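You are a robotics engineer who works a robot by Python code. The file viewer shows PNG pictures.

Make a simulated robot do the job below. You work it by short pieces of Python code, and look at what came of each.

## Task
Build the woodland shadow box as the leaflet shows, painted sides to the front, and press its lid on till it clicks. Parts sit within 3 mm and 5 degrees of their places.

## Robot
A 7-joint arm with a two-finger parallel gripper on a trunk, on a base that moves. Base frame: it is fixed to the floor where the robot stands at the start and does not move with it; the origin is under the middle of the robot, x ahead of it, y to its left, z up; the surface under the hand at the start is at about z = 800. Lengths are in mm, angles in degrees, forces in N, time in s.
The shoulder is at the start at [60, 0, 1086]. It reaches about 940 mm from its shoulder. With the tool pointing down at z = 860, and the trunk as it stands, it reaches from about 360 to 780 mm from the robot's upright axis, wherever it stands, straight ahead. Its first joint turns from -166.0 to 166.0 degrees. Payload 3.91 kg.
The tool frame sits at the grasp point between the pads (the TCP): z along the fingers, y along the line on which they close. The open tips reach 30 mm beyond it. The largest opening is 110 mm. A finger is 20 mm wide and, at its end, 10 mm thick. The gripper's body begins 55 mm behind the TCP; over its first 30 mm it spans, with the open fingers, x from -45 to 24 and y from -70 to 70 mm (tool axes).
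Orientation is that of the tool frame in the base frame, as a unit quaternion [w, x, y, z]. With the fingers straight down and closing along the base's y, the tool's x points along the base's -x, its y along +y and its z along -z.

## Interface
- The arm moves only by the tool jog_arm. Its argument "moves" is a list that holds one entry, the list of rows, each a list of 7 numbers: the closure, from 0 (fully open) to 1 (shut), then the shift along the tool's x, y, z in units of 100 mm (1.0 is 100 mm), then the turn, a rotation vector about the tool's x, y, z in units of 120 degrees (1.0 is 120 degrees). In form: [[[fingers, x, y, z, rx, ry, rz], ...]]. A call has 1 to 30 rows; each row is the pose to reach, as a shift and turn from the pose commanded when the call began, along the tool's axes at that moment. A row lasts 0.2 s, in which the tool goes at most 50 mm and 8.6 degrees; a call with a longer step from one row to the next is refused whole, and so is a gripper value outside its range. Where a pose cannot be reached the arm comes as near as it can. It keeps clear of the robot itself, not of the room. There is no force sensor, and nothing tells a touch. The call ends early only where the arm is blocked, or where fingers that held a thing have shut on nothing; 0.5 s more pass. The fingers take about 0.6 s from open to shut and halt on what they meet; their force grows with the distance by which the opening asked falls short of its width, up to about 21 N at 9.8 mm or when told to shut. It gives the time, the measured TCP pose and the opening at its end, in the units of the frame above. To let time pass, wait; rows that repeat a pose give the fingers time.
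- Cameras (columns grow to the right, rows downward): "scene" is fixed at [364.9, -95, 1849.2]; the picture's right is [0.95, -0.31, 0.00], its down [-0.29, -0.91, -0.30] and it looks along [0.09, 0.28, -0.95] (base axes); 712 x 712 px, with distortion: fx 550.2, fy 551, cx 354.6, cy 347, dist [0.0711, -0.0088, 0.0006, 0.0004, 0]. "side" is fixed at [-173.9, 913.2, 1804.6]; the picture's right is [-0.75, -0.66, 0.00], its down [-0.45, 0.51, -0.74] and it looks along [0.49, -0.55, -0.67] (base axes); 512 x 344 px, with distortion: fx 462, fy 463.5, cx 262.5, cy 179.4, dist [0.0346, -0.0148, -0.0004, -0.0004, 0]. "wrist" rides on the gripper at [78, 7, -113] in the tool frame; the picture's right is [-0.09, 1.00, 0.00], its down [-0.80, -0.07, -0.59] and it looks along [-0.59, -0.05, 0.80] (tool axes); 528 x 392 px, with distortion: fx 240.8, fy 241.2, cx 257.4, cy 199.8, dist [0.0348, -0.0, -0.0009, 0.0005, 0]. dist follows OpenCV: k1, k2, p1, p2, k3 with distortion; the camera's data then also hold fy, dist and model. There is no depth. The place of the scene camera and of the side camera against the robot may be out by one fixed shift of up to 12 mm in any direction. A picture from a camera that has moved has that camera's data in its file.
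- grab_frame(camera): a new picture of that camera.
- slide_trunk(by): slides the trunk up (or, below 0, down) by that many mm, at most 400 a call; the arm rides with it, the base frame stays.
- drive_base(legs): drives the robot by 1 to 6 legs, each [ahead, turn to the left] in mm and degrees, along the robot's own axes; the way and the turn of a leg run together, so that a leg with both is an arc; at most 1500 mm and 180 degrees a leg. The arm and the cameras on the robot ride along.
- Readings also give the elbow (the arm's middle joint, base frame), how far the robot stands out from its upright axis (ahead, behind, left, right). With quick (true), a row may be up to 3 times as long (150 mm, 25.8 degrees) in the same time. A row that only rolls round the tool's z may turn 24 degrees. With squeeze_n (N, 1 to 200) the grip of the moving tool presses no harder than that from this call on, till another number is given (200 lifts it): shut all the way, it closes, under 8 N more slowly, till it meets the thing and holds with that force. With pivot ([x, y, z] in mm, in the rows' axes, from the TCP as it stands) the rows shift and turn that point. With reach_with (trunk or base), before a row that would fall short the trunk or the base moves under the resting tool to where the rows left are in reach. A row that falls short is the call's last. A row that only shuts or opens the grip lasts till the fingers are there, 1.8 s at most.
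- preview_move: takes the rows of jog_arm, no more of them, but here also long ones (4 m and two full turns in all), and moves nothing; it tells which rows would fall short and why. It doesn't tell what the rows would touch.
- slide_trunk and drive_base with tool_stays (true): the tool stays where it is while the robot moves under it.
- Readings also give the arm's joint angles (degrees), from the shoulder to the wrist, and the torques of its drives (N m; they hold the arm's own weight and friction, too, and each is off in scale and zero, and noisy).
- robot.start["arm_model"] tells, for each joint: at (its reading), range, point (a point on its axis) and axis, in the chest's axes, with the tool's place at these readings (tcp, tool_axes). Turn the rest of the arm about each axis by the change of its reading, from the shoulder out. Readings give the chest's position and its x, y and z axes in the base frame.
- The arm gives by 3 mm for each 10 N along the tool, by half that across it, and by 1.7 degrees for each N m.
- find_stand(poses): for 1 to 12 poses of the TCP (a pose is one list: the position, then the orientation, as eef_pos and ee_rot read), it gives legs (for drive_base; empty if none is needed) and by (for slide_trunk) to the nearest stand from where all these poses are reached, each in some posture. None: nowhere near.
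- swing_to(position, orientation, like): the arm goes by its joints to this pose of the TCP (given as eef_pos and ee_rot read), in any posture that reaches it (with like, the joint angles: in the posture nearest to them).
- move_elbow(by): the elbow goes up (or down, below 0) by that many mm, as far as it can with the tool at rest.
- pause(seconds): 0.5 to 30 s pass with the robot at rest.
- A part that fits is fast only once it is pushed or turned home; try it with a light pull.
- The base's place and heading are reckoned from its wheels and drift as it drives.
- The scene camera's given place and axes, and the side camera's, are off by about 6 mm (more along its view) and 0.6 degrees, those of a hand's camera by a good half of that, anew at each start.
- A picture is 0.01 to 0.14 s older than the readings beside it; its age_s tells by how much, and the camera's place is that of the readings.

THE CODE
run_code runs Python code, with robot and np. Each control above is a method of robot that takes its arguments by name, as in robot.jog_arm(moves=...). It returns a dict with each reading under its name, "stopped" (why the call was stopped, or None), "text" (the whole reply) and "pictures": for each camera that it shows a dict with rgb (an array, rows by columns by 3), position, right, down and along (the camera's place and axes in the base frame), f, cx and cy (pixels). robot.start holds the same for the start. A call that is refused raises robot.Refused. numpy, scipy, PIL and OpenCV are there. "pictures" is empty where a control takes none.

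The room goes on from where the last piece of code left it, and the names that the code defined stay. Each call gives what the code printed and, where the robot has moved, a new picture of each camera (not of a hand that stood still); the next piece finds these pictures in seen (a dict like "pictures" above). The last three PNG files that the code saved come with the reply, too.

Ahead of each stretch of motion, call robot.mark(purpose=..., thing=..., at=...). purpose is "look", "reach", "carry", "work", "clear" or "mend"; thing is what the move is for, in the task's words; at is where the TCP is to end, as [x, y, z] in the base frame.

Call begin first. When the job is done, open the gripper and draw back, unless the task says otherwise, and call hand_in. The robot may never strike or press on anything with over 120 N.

Request:
begin()

```text
The code runs in /workdir/runs/start0.
t: 0.0
eef_pos: [391.3, 129.9, 1173.0]
ee_rot: [0.0, 0.0, 1.0, 0.001]
finger_gap: 109.9
joint angles: [-13.9, -3.5, 7.1, 114.3, 0.5, 69.1, 20.9]
joint torques: [-0.4, -8.36, -0.57, -8.36, 0.01, -0.15, 0.1]
elbow: [72.5, 7.8, 1467.3]
trunk travel left (down, up): [-531.0, 79.0]
robot x, y, heading: [2.0, 0.6, 0.0]
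stands out: [441.0, 250.0, 258.0, 258.0]
chest position: [-0.1, 0.1, 1086.6]
chest axes: [[1.0, 0.0, 0.0], [0.0, 1.0, -0.0001], [0.0, 0.0001, 1.0]]
at 0 s; pictures: scene, wrist, side
```

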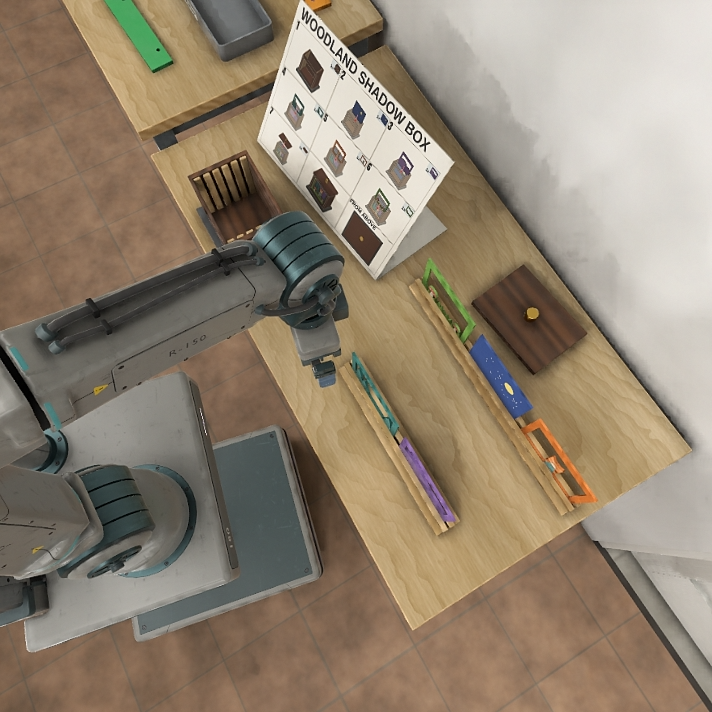

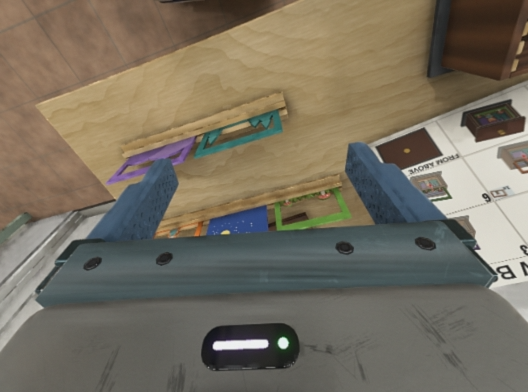

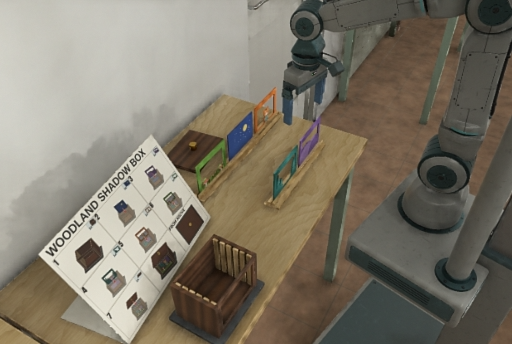

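```python
from PIL import Image
import cv2, json
S=robot.start
print(S.keys())
for k,v in S['pictures'].items():
    print(k,{a:(b if a!='rgb' else b.shape) for a,b in v.items()})
print(S['arm_model'])
def crop(p,box,s,name,rot=0):
    im=Image.fromarray(p['rgb'] if isinstance(p,dict) else p).crop(box)
    im=im.resize((int(im.width*s),int(im.height*s)),Image.LANCZOS)
    if rot: im=im.rotate(rot,expand=True,resample=Image.BICUBIC)
    im.save(name)
crop(S['pictures']['scene'],(240,0,470,290),4.5,'a.png')
crop(S['pictures']['side'],(30,120,280,344),4.5,'b.png')
crop(S['pictures']['scene'],(320,240,620,550),3.6,'c.png')
```

```text
dict_keys(['stopped', 'text', 't', 'eef_pos', 'ee_rot', 'finger_gap', 'joint angles', 'joint torques', 'elbow', 'trunk travel left (down, up)', 'robot x, y, heading', 'stands out', 'chest position', 'chest axes', 'pictures', 'arm_model'])
scene {'position': array([ 364.9,  -95. , 1849.2]), 'right': array([ 0.9521, -0.3059,  0.    ]), 'down': array([-0.2919, -0.9086, -0.2987]), 'along': array([ 0.0914,  0.2843, -0.9544]), 'f': 550.2, 'cx': 354.6, 'cy': 347.0, 'fy': 551.0, 'dist': array([ 0.0711, -0.0088,  0.0006,  0.0004,  0.    ]), 'model': 'radial', 'age_s': 0.072, 'rgb': (712, 712, 3)}
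wrist {'position': array([ 312.3,  136.1, 1287.2]), 'right': array([ 8.840e-02,  9.961e-01, -6.000e-04]), 'down': array([ 0.8016, -0.0708,  0.5937]), 'along': array([ 0.5913, -0.0529, -0.8047]), 'f': 240.8, 'cx': 257.4, 'cy': 199.8, 'fy': 241.2, 'dist': array([ 0.0348, -0.    , -0.0009,  0.0005,  0.    ]), 'model': 'radial', 'age_s': 0.095, 'rgb': (392, 528, 3)}
side {'position': array([-173.9,  913.2, 1804.6]), 'right': array([-0.7487, -0.6629,  0.    ]), 'down': array([-0.4472,  0.5051, -0.7382]), 'along': array([ 0.4894, -0.5527, -0.6746]), 'f': 462.0, 'cx': 262.5, 'cy': 179.4, 'fy': 463.5, 'dist': array([ 0.0346, -0.0148, -0.0004, -0.0004,  0.    ]), 'model': 'radial', 'age_s': 0.097, 'rgb': (344, 512, 3)}
{'at': [-13.9, -3.48, 7.14, 114.34, 0.46, 69.13, 20.86], 'range': [[-164.0, 164.0], [-84.0, 118.0], [-147.0, 147.0], [2.0, 147.0], [-164.0, 164.0], [-115.0, 115.0], [-172.0, 172.0]], 'point': [[60.0, -0.1, -159.9], [60.0, -0.1, 0.1], [53.3, -1.8, 113.9], [72.8, 7.9, 381.6], [183.1, 50.2, 377.0], [390.9, 129.4, 292.2], [390.9, 129.4, 222.2]], 'axis': [[0.0, 0.0001, -1.0], [-0.2402, 0.9707, 0.0001], [-0.0589, -0.0147, 0.9982], [-0.3587, 0.9334, -0.0074], [0.8731, 0.3327, -0.3564], [-0.3561, 0.9345, 0.0001], [-0.0001, 0.0, -1.0]], 'slides': [False, False, False, False, False, False, False], 'tcp': [390.8, 129.4, 87.2], 'tool_axes': [[-1.0, -0.0001, 0.0001], [-0.0001, 1.0, 0.0], [-0.0001, 0.0, -1.0]]}
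at 0 s; pictures: a.png, b.png, c.png
```

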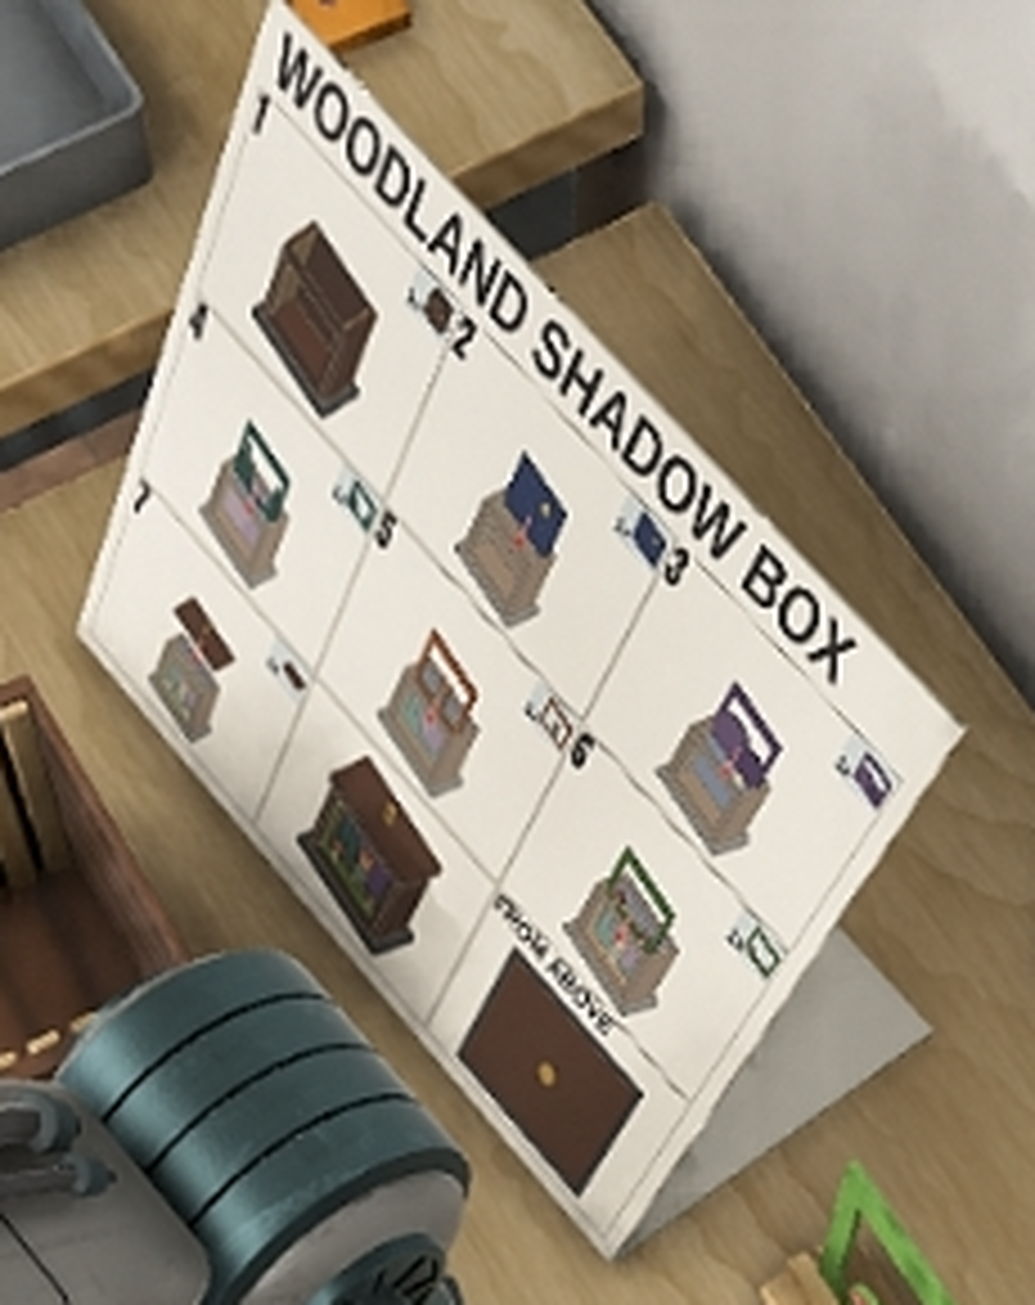

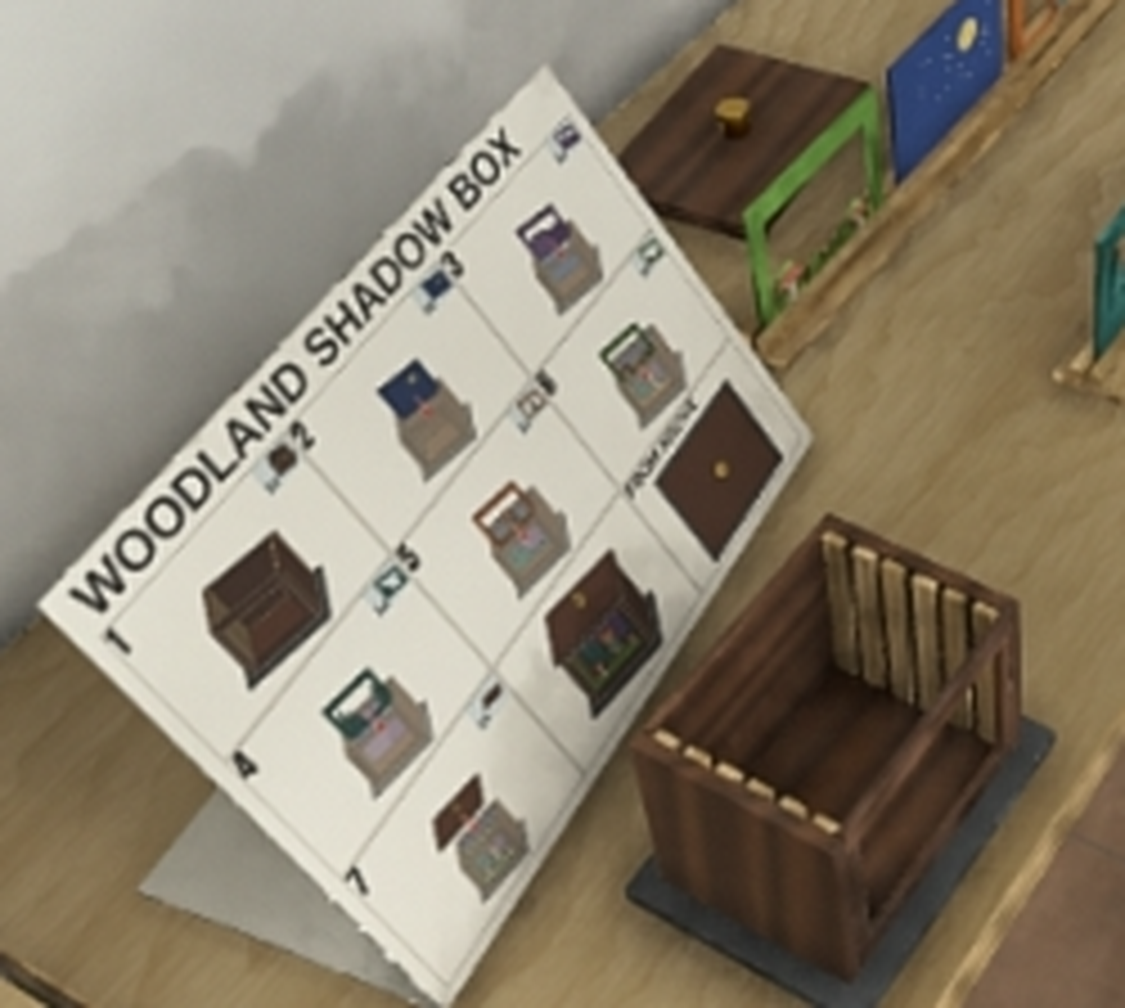

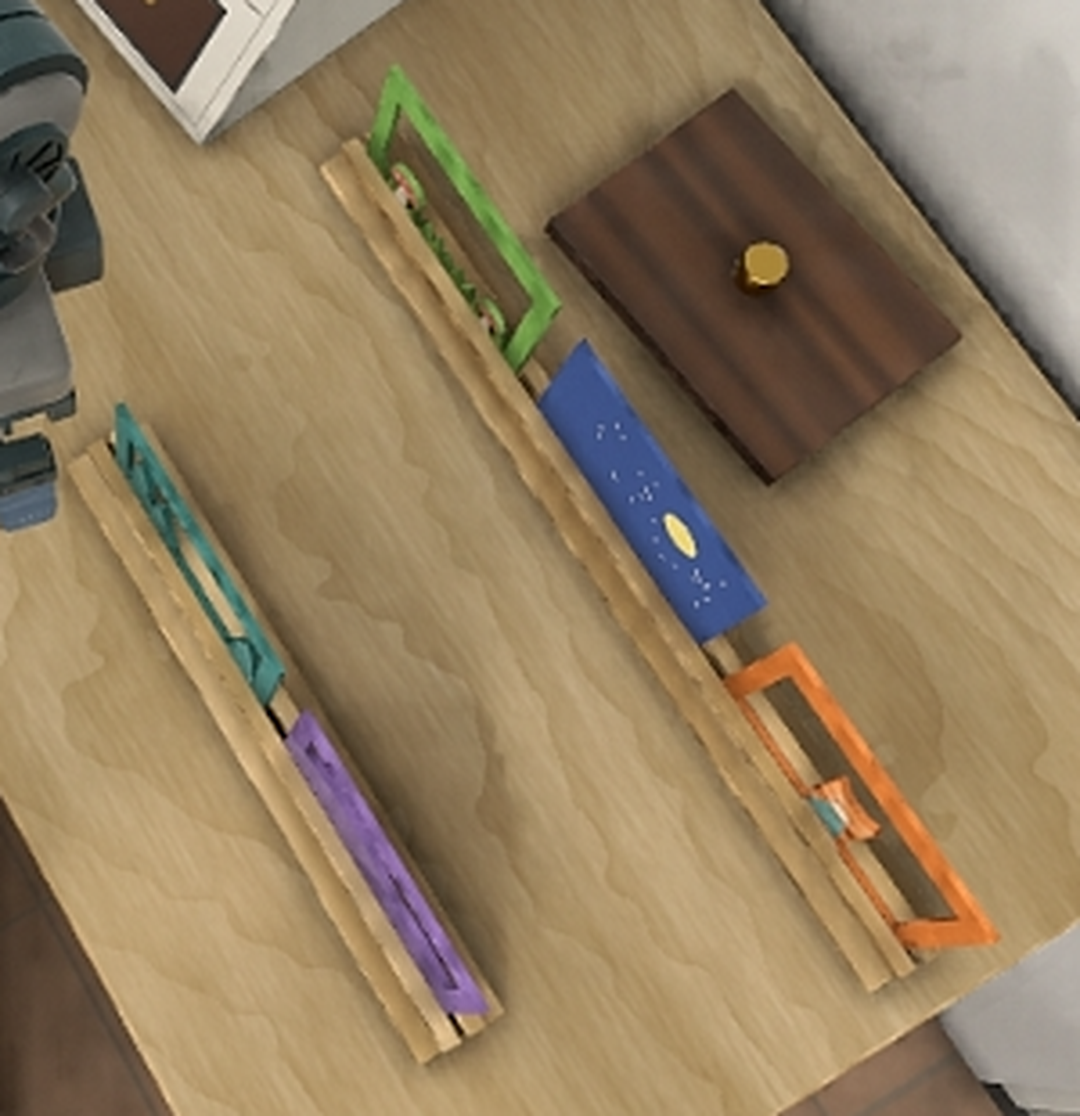

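```python
from scipy.spatial.transform import Rotation as Rot, Slerp
from scipy.optimize import least_squares
np.set_printoptions(precision=2,suppress=True,linewidth=160)
def Kd(p):
    return np.array([[p['f'],0,p['cx']],[0,p['fy'],p['cy']],[0,0,1.]]),np.array(p['dist'],float)
def Rc(p):
    M=np.array([p['right'],p['down'],p['along']],float)
    u,s,vt=np.linalg.svd(M); return u@vt
def ray(p,uv):
    K,d=Kd(p)
    n=cv2.undistortPoints(np.array([[uv]],float),K,d)[0,0]
    v=Rc(p).T@np.array([n[0],n[1],1]); return v/np.linalg.norm(v)
def proj(p,X):
    X=np.atleast_2d(np.array(X,float)); K,d=Kd(p)
    Y=(X-p['position'])@Rc(p).T
    return cv2.projectPoints(Y,np.zeros(3),np.zeros(3),K,d)[0][:,0]
def onz(p,uv,z):
    v=ray(p,uv); o=np.array(p['position']); return o+v*(z-o[2])/v[2]
def tri(*obs):
    A=np.zeros((3,3));b=np.zeros(3)
    for p,uv in obs:
        v=ray(p,uv);M=np.eye(3)-np.outer(v,v);A+=M;b+=M@p['position']
    X=np.linalg.solve(A,b)
    return X,[float(np.round(np.linalg.norm(np.cross(X-p['position'],ray(p,uv))),1)) for p,uv in obs]
from PIL import ImageDraw
def zoom(p,box,s,name,pts=None,lines=None,grid=10,gain=1.0,gamma=1.0):
    a=p['rgb'] if isinstance(p,dict) else p
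    a=(255*np.clip((a/255.)**gamma*gain,0,1)).astype(np.uint8)
    im=Image.fromarray(a).crop(box)
    im=im.resize((int(im.width*s),int(im.height*s)),Image.BICUBIC)
    d=ImageDraw.Draw(im)
    f=lambda u,v:((u+.5-box[0])*s,(v+.5-box[1])*s)
    if grid:
        for u in range(-(-box[0]//grid)*grid,box[2],grid):
            x,_=f(u,0); d.line([(x,0),(x,8)],fill=(255,255,0)); d.text((x+2,8),str(u),fill=(255,255,0))
            for v in range(-(-box[1]//grid)*grid,box[3],grid):
                x,y=f(u,v); d.rectangle([x-.5,y-.5,x+.5,y+.5],fill=(0,255,255))
        for v in range(-(-box[1]//grid)*grid,box[3],grid):
            _,y=f(0,v); d.line([(0,y),(8,y)],fill=(255,255,0)); d.text((10,y-5),str(v),fill=(255,255,0))
    if pts is not None:
        for u,v in pts:
            x,y=f(u,v); d.ellipse([x-3,y-3,x+3,y+3],outline=(255,0,0))
    if lines is not None:
        for L in lines:
            d.line([f(u,v) for u,v in L],fill=(255,0,0))
    im.save(name)
P0=S['pictures']
def avg(cam,n=8):
    fr=[robot.grab_frame(camera=cam)['pictures'][cam] for i in range(n)]
    p=dict(fr[-1]); p['rgb']=np.mean([f['rgb'].astype(float) for f in fr],0).round().astype(np.uint8); return p
A0={c:avg(c,4) for c in ['scene','side','wrist']}
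zoom(A0['scene'],(175,135,295,255),9,'a.png',gamma=.8)
zoom(A0['side'],(160,225,280,344),9,'b.png',gamma=.8)
zoom(A0['wrist'],(90,80,370,250),4.5,'c.png',grid=20)
print(A0['wrist']['position'])
```

```text
[ 312.3  136.1 1287.2]
at 0 s; pictures: a.png, b.png, c.png
```

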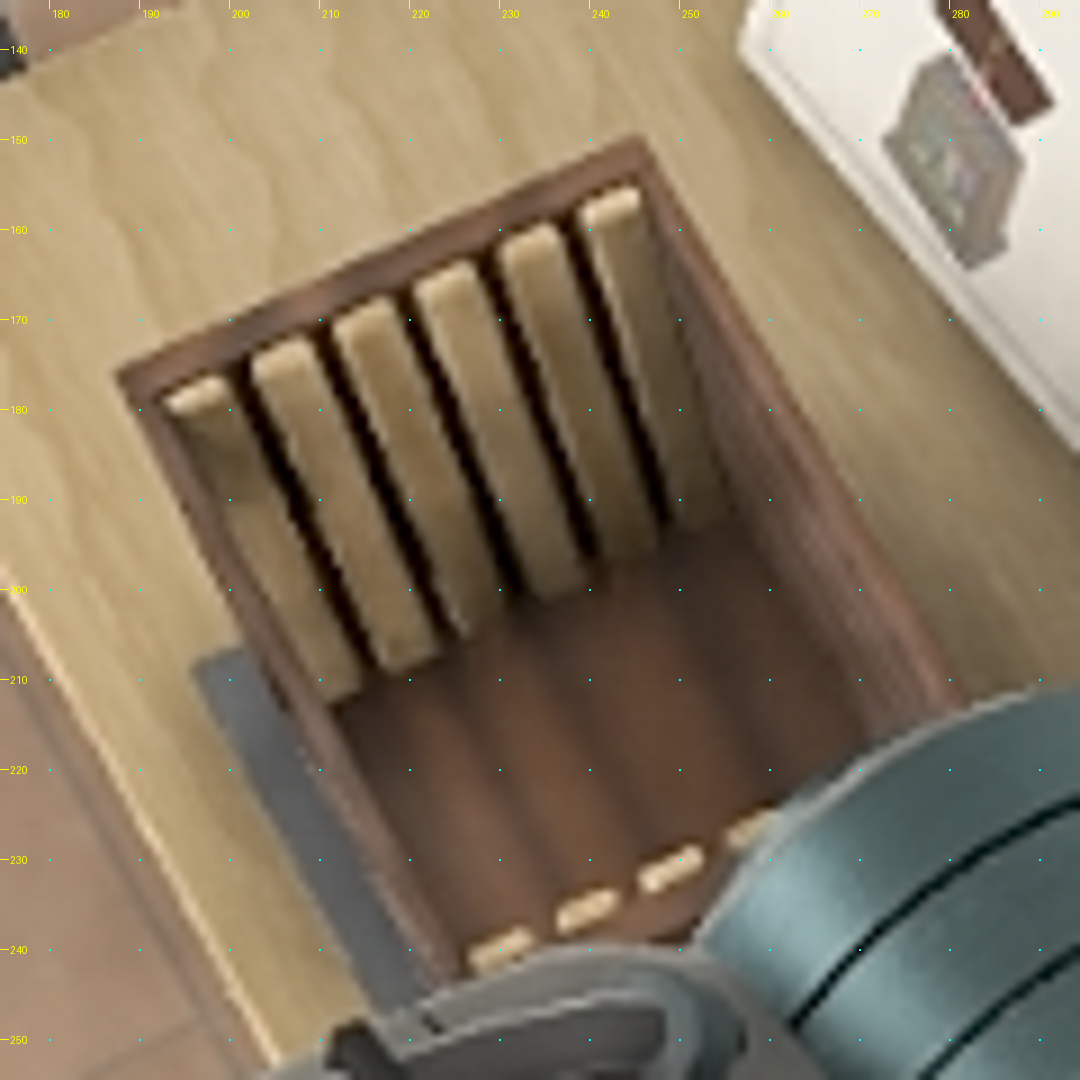

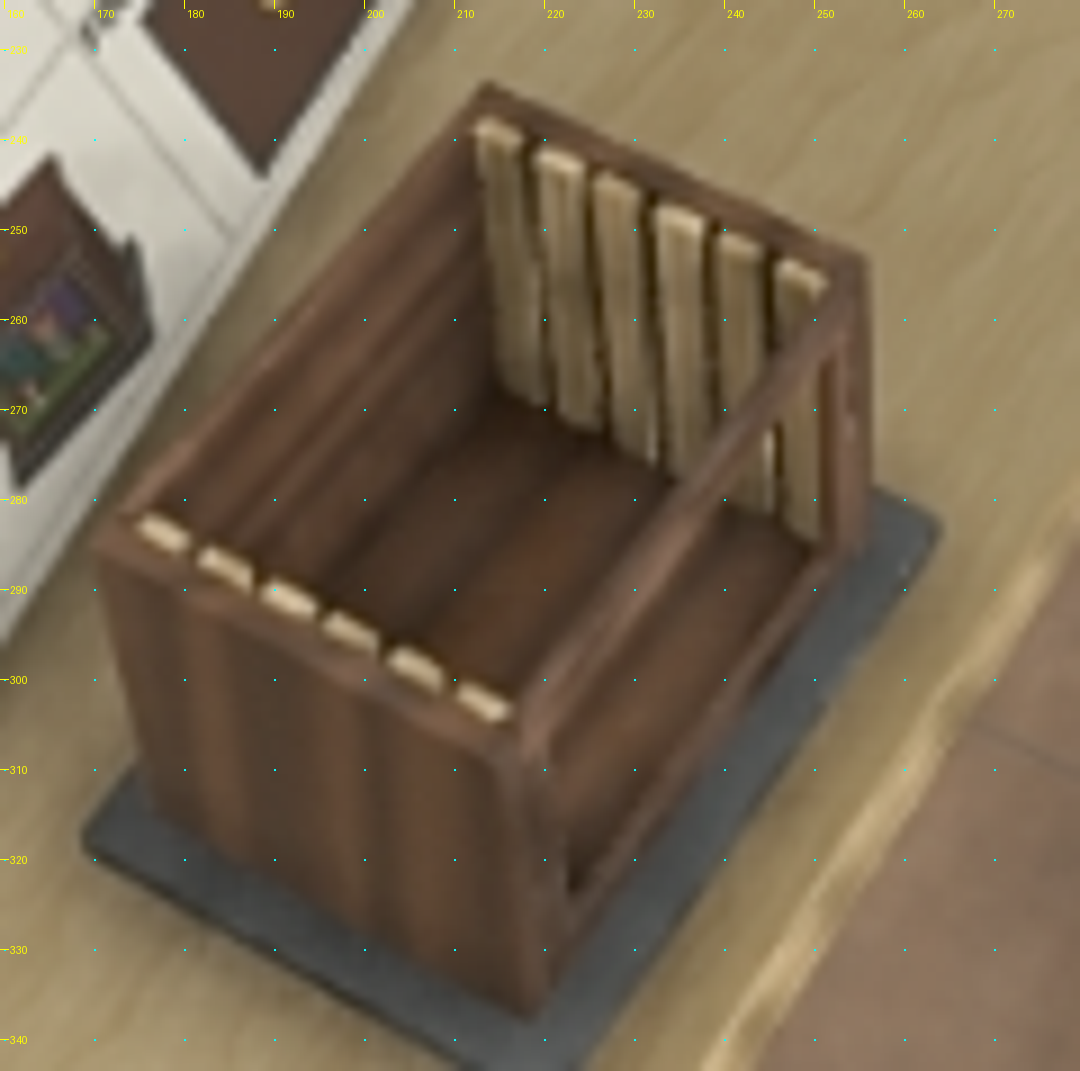

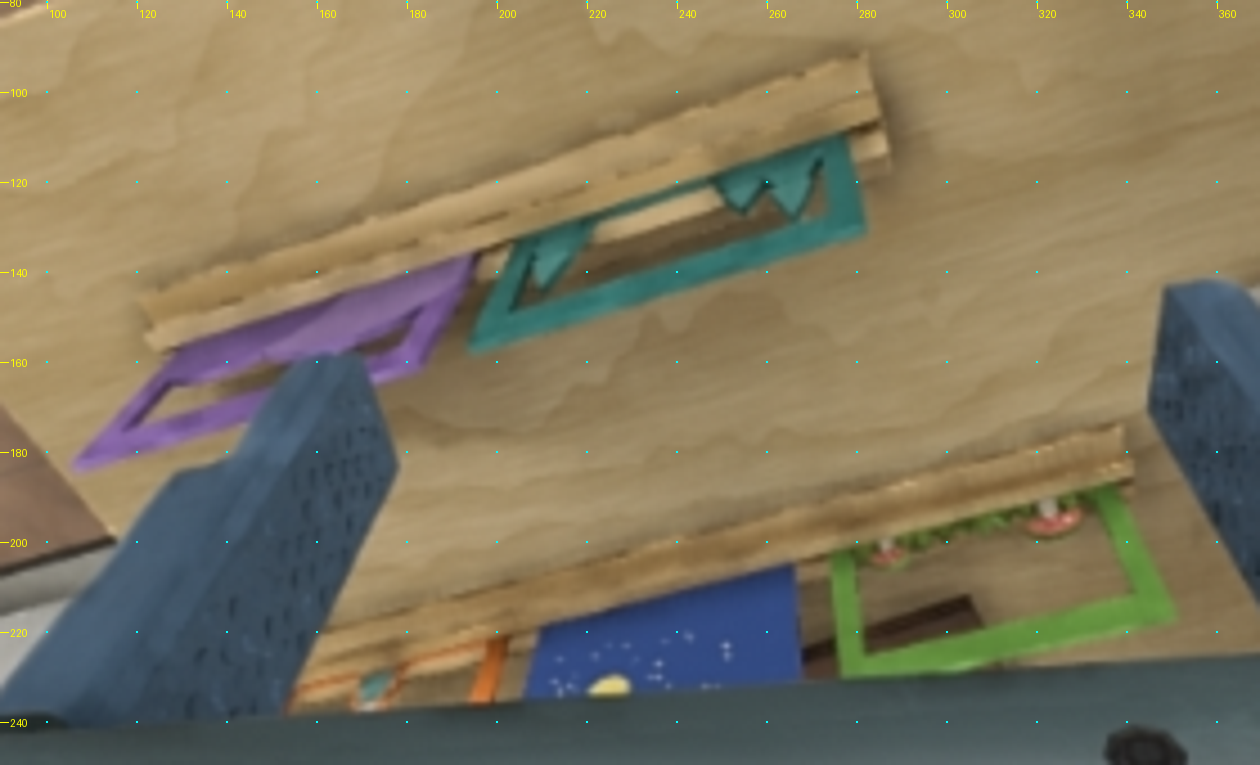

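```python
zoom(A0['scene'],(400,250,610,520),4.5,'a.png',grid=20)
zoom(A0['side'],(160,80,335,215),7,'b.png')
zoom(A0['scene'],(330,340,470,545),6,'c.png')
```

```text
at 0 s; pictures: a.png, b.png, c.png
```

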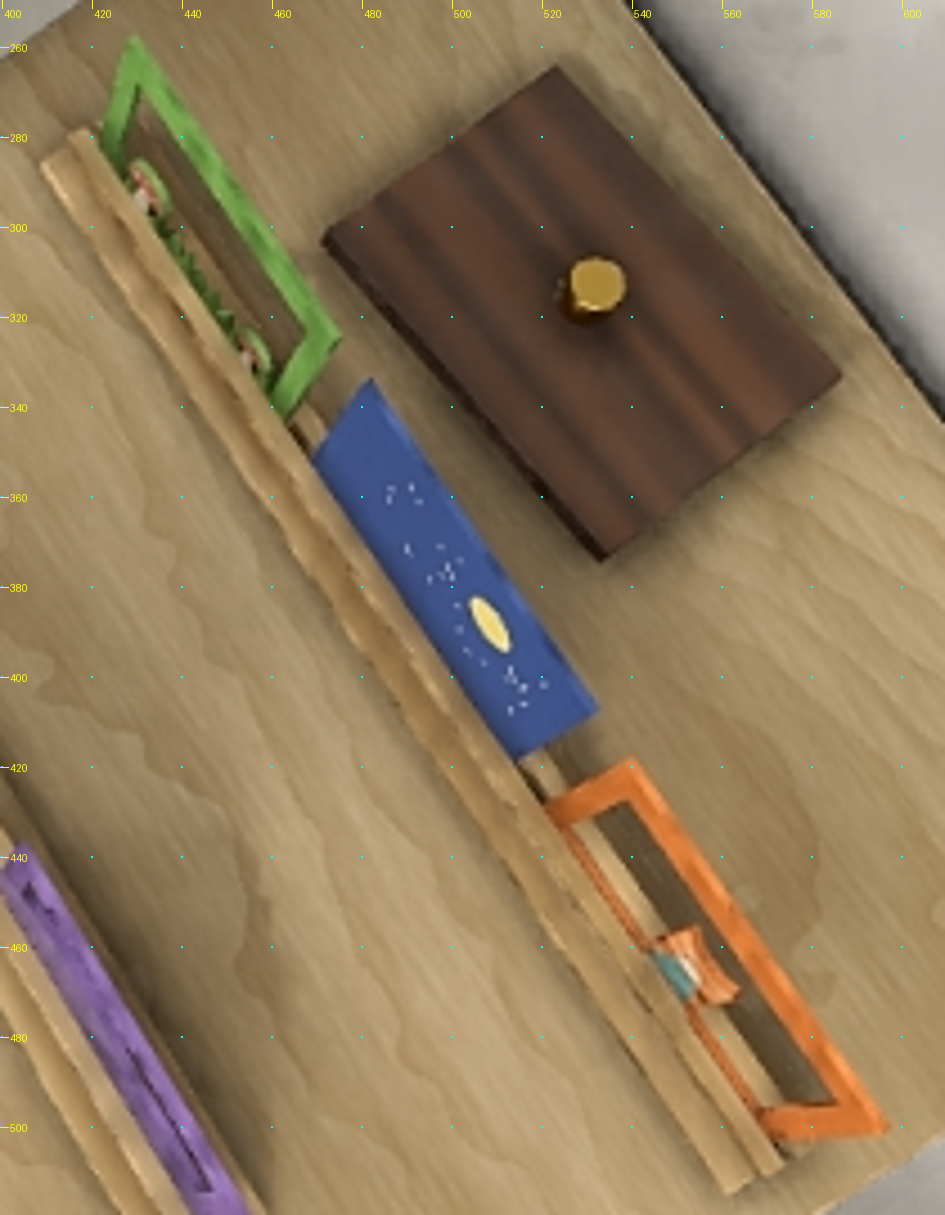

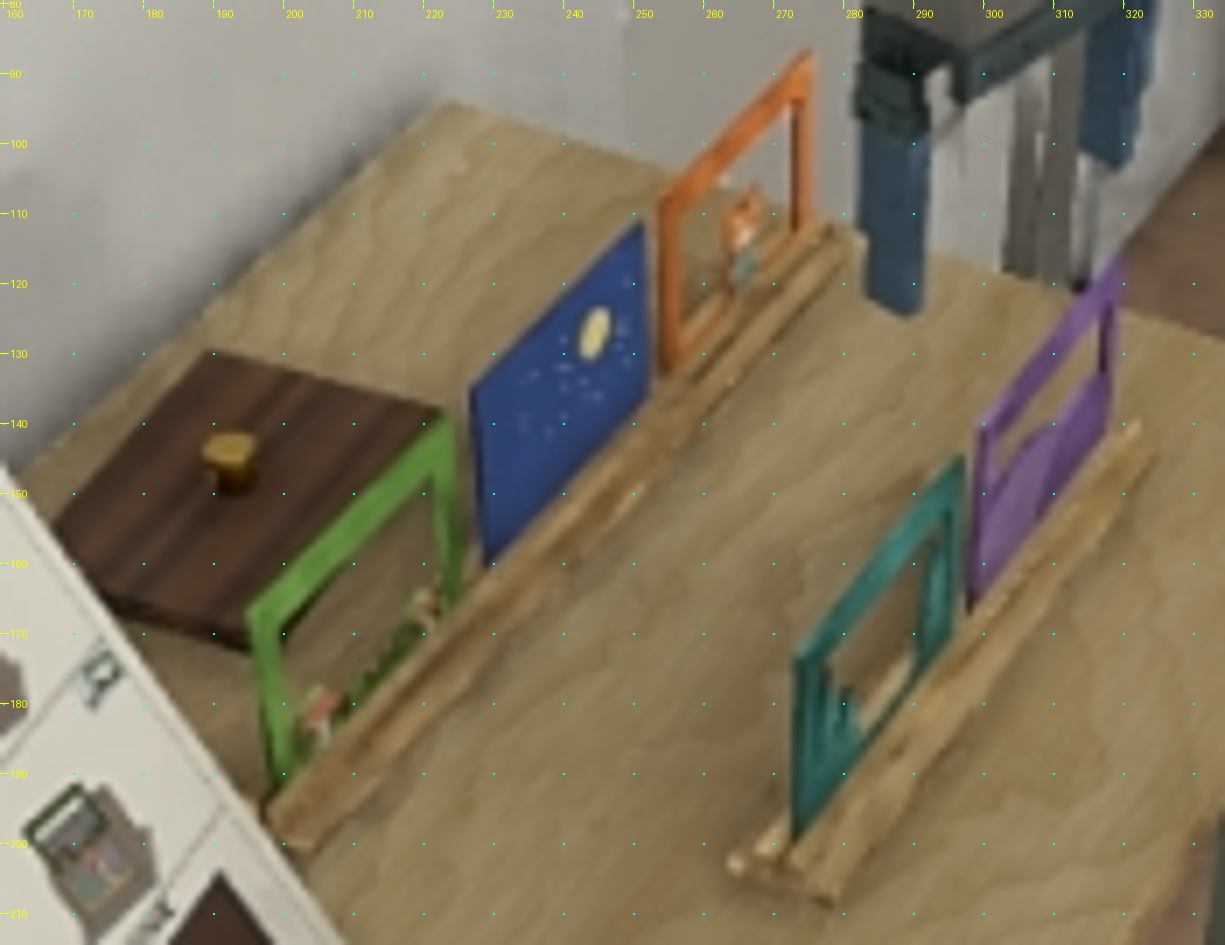

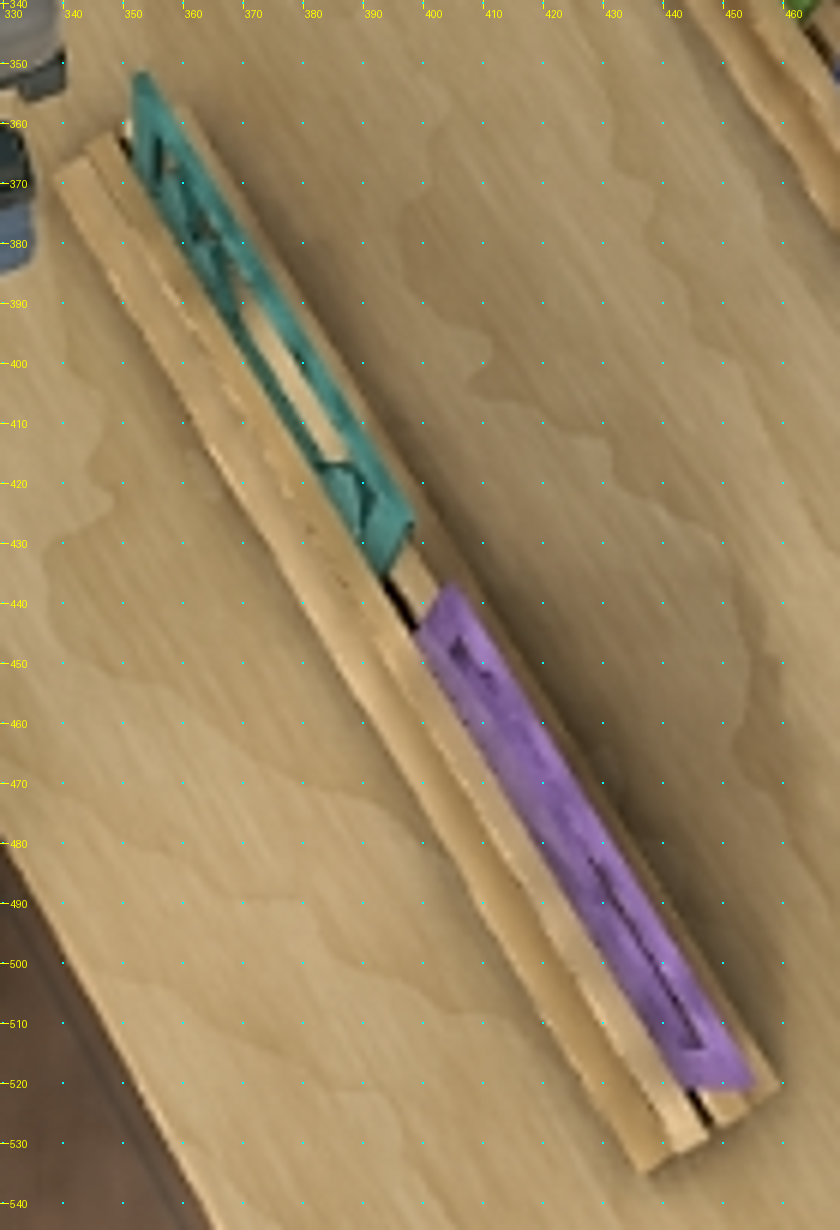

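```python
sc,sd,w0=A0['scene'],A0['side'],A0['wrist']
def Z(box,s):
    return lambda x,y:(box[0]+x/s-.5,box[1]+y/s-.5)
a=Z((400,250),4.5); b=Z((160,80),7); c=Z((330,340),6); w=Z((90,80),4.5); a2=Z((175,135),9); b2=Z((160,225),9)
obs={
'greenL':dict(sc=a(133,37),sd=b(249,612),w=w(1177,622)),
'greenR':dict(sc=a(339,339),sd=b(446,413),w=w(843,686)),
'blueL':dict(sc=a(369,379),sd=b(470,389)),
'blueR':dict(sc=a(597,711),sd=b(643,219)),
'orangeL':dict(sc=a(629,759),sd=b(659,203)),
'orangeR':dict(sc=a(887,1130),sd=b(811,49)),
'tealL':dict(sc=c(141,71),sd=b(797,658),w=w(868,233)),
'tealR':dict(sc=c(410,521),sd=b(961,455),w=w(469,353)),
'purpleL':dict(sc=c(450,584),sd=b(979,431),w=w(421,373)),
'purpleR':dict(sc=c(750,1088),sd=b(1121,253),w=w(72,470)),
'knob':dict(sc=a(598,284),sd=b(229,449)),
'lidFarR':dict(sc=a(842,376),sd=b(206,349)),
'lidNearR':dict(sc=a(607,556),sd=b(449,409)),
'boxFL':dict(sc=a2(113,375),sd=b2(527,765)),
'boxBL':dict(sc=a2(640,133),sd=b2(95,543)),
'tableFR':dict(sc=(692,450),sd=b(447,100)),
'tableNR':dict(sc=(413.5,629),sd=(367.5,138),w=(36,103.5)),
}
cams=dict(sc=sc,sd=sd,w=w0)
for k,o in obs.items():
    print(k,tri((sc,o['sc']),(sd,o['sd'])), tri(*[(cams[n],uv) for n,uv in o.items()]) if 'w' in o else '')
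for uv in [b2(485,81),b2(866,254)]: print(onz(sd,uv,915))
```

```text
greenL (array([631.37, 294.75, 942.14]), [0.9, 0.9]) (array([632.5 , 292.22, 936.99]), [4.9, 2.0, 5.7])
greenR (array([663.04, 149.19, 943.66]), [0.1, 0.1]) (array([662.56, 147.38, 937.3 ]), [4.1, 4.8, 7.7])
blueL (array([667.55, 130.23, 943.92]), [0.5, 0.5]) 
blueR (array([697.7 , -15.14, 946.04]), [0.6, 0.6]) 
orangeL (array([703.83, -34.17, 942.27]), [0.3, 0.3]) 
orangeR (array([ 732.27, -178.57,  948.86]), [0.2, 0.2]) 
tealL (array([446.03, 168.25, 942.06]), [0.8, 0.8]) (array([446.42, 165.38, 940.41]), [3.6, 1.0, 4.4])
tealR (array([477.23,  22.74, 943.  ]), [0.5, 0.5]) (array([476.7 ,  22.06, 942.75]), [1.3, 0.4, 1.7])
purpleL (array([482.26,   3.42, 942.12]), [0.3, 0.3]) (array([482.11,   2.92, 942.23]), [0.7, 0.4, 0.9])
purpleR (array([ 512.84, -141.96,  945.53]), [0.1, 0.1]) (array([ 512.81, -141.36,  942.64]), [0.9, 2.7, 3.3])
knob (array([803.34, 161.46, 858.55]), [0.6, 0.6]) 
lidFarR (array([894.25,  97.14, 836.79]), [0.1, 0.1]) 
lidNearR (array([766.93,  53.24, 839.09]), [1.0, 1.0]) 
boxFL (array([251.22, 579.99, 955.4 ]), [5.1, 5.1]) 
boxBL (array([371.25, 605.6 , 955.22]), [3.1, 3.1]) 
tableFR (array([ 980.9 , -159.3 ,  825.35]), [0.2, 0.2]) 
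tableNR (array([ 404.15, -284.7 ,  828.73]), [2.4, 2.4]) (array([ 404.77, -283.8 ,  822.53]), [1.9, 6.4, 7.0])
[430.39 418.08 915.  ]
[309.12 392.53 915.  ]
at 0 s; pictures: none, as the robot has not moved
```

```python
a3=Z((240,0),4.5); b3=Z((30,120),4.5)
lf={'TR':(a3(966,729),b3(545,64)),'BR':(a3(610,1260),b3(813,436)),'BL':(a3(77,633),b3(447,1012)),'TL':(a3(275,-8),b3(36,602))}
for k,(u,v) in lf.items(): print(k,tri((sc,u),(sd,v)))
def Tpose(r):
    q=r['ee_rot']; return np.array(r['eef_pos'],float),Rot.from_quat([q[1],q[2],q[3],q[0]]).as_matrix()
p,R=Tpose(S)
def fingerlines(p,R,gap,cam):
    L=[]
    for s in (-1,1):
        C=np.array([[-10,s*gap/2,30],[10,s*gap/2,30],[10,s*(gap/2+10),30],[-10,s*(gap/2+10),30],[-10,s*gap/2,30]])
        L.append(proj(cam,p+C@R.T))
        for cc in C[:4]:
            L.append(proj(cam,p+np.array([cc,cc-[0,0,40]])@R.T))
    return L
zoom(sd,(270,50,345,135),12,'a.png',lines=fingerlines(p,R,110,sd))
zoom(sc,(285,300,360,400),10,'b.png',lines=fingerlines(p,R,110,sc))
zoom(w0,(80,120,460,260),3.5,'c.png',lines=fingerlines(p,R,110,w0),grid=20)
```

```text
TR (array([ 686.07,  382.09, 1081.51]), [1.6, 1.6])
BR (array([544.32, 331.45, 828.37]), [1.5, 1.5])
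BL (array([401.07, 722.42, 825.65]), [3.3, 3.3])
TL (array([ 542.53,  774.6 , 1081.79]), [3.0, 3.0])
at 0 s; pictures: a.png, b.png, c.png
```

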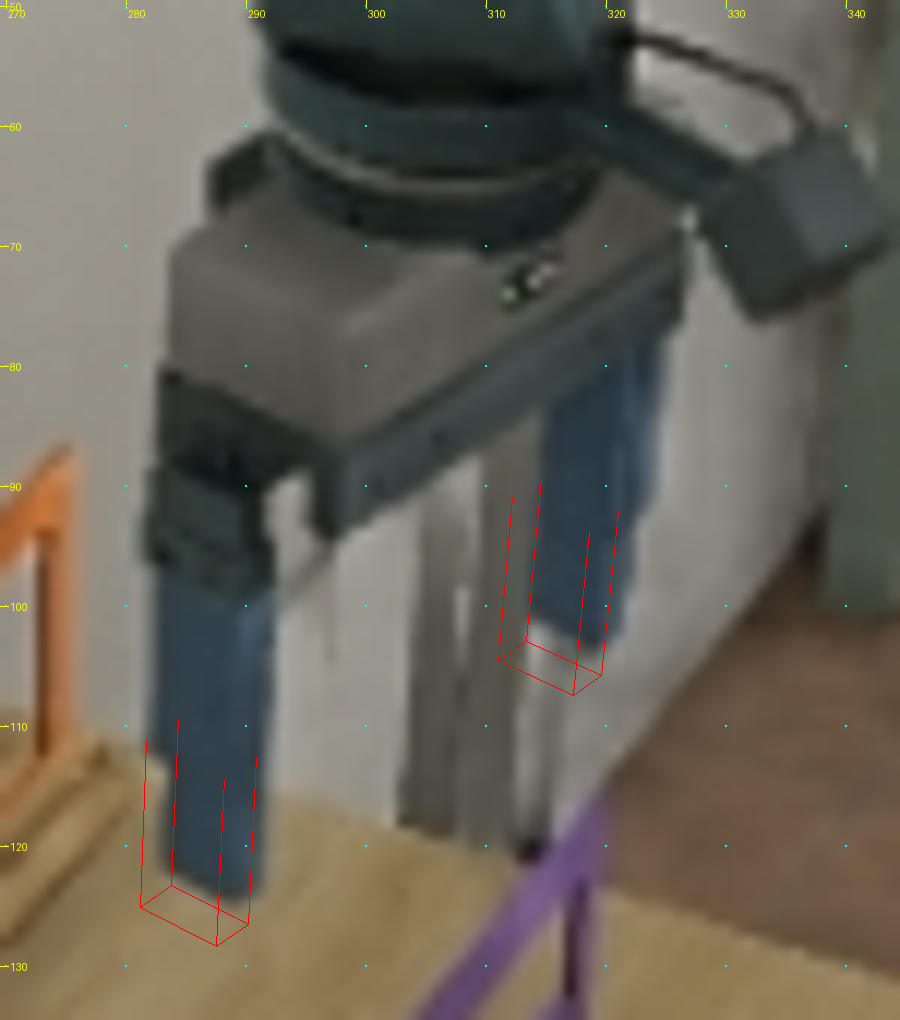

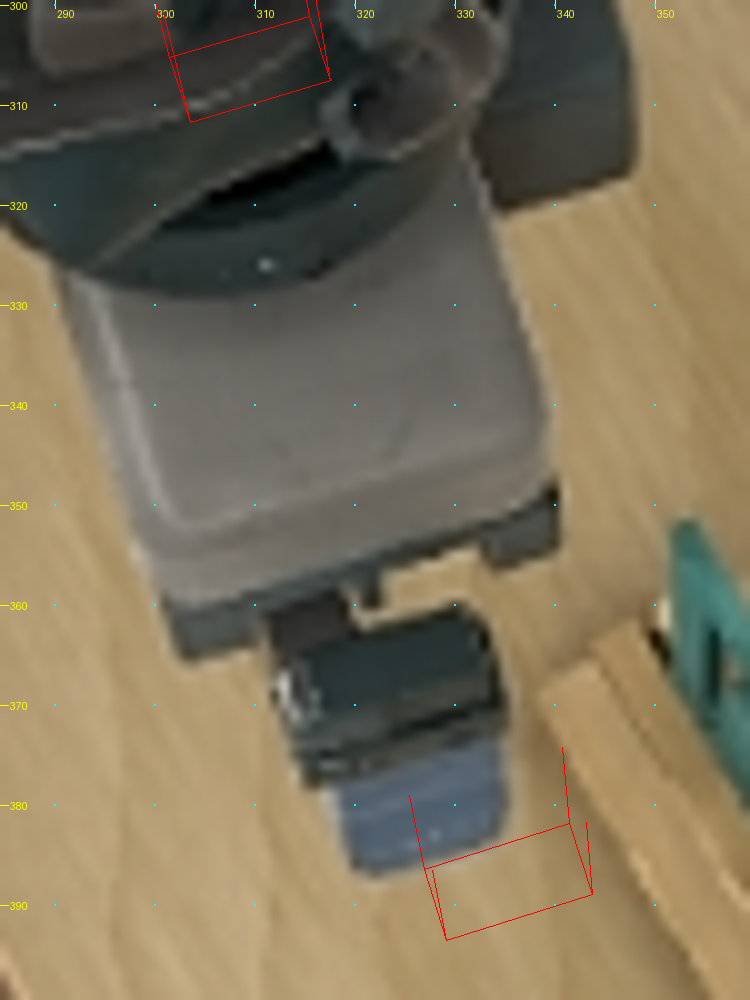

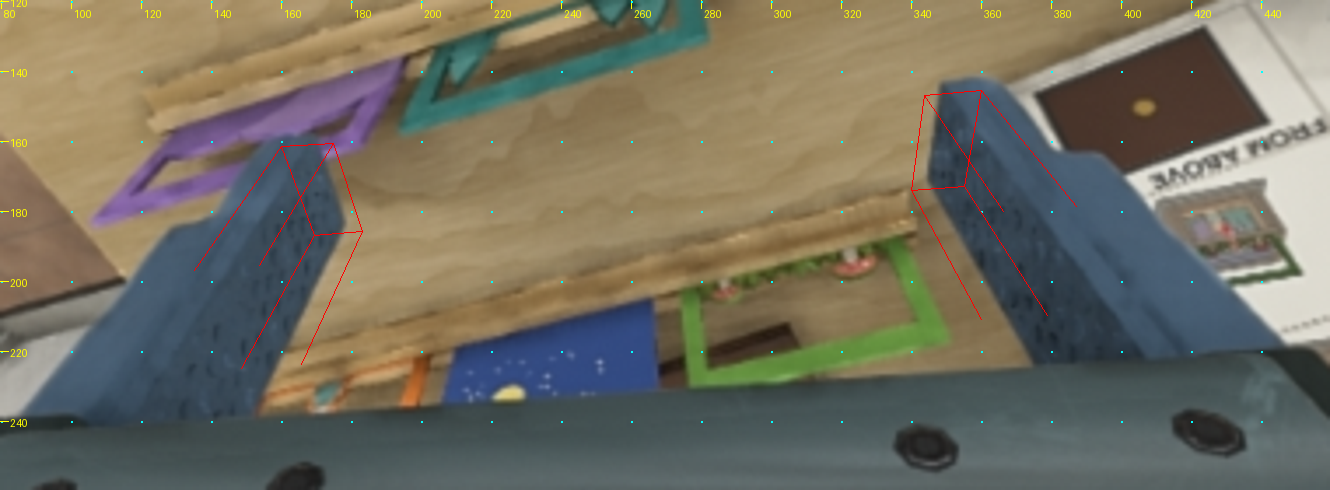

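```python
def Rdown(th):  # tool y = base direction at angle th ; z down
    t=np.radians(th); y=np.array([np.cos(t),np.sin(t),0]); z=np.array([0,0,-1.]); return np.stack([np.cross(y,z),y,z],1)
def quat(R):
    q=Rot.from_matrix(R).as_quat(); return [float(q[3]),float(q[0]),float(q[1]),float(q[2])]
RB=Rdown(192.1); print(RB)
poses=[[694,50,955],[694,50,1100],[728,-113,955],[728,-113,1090],[470,88,955],[340,505,955],[340,505,1100],[815,155,860],[815,155,1000]]
print(robot.find_stand(poses=[list(map(float,x))+quat(RB) for x in poses])['text'])
print(robot.find_stand(poses=[list(map(float,x))+quat(RB) for x in poses[:7]])['text'])
zoom(sc,(0,330,400,700),2.8,'a.png',grid=20)
zoom(sd,(290,120,512,344),5,'b.png',grid=20)
for uv in [(413.5,629),(150,155),(300,424)]: print(onz(sc,uv,825))
```

```text
[[ 0.21 -0.98  0.  ]
 [-0.98 -0.21  0.  ]
 [ 0.    0.   -1.  ]]
legs: [[150.0, 0.0]]
by: 0.0
legs: [[150.0, 0.0]]
by: 0.0
[ 406.38 -284.27  825.  ]
[176.32 755.94 825.  ]
[320.06  98.27 825.  ]
at 0 s; pictures: scene, wrist, side, a.png, b.png
```

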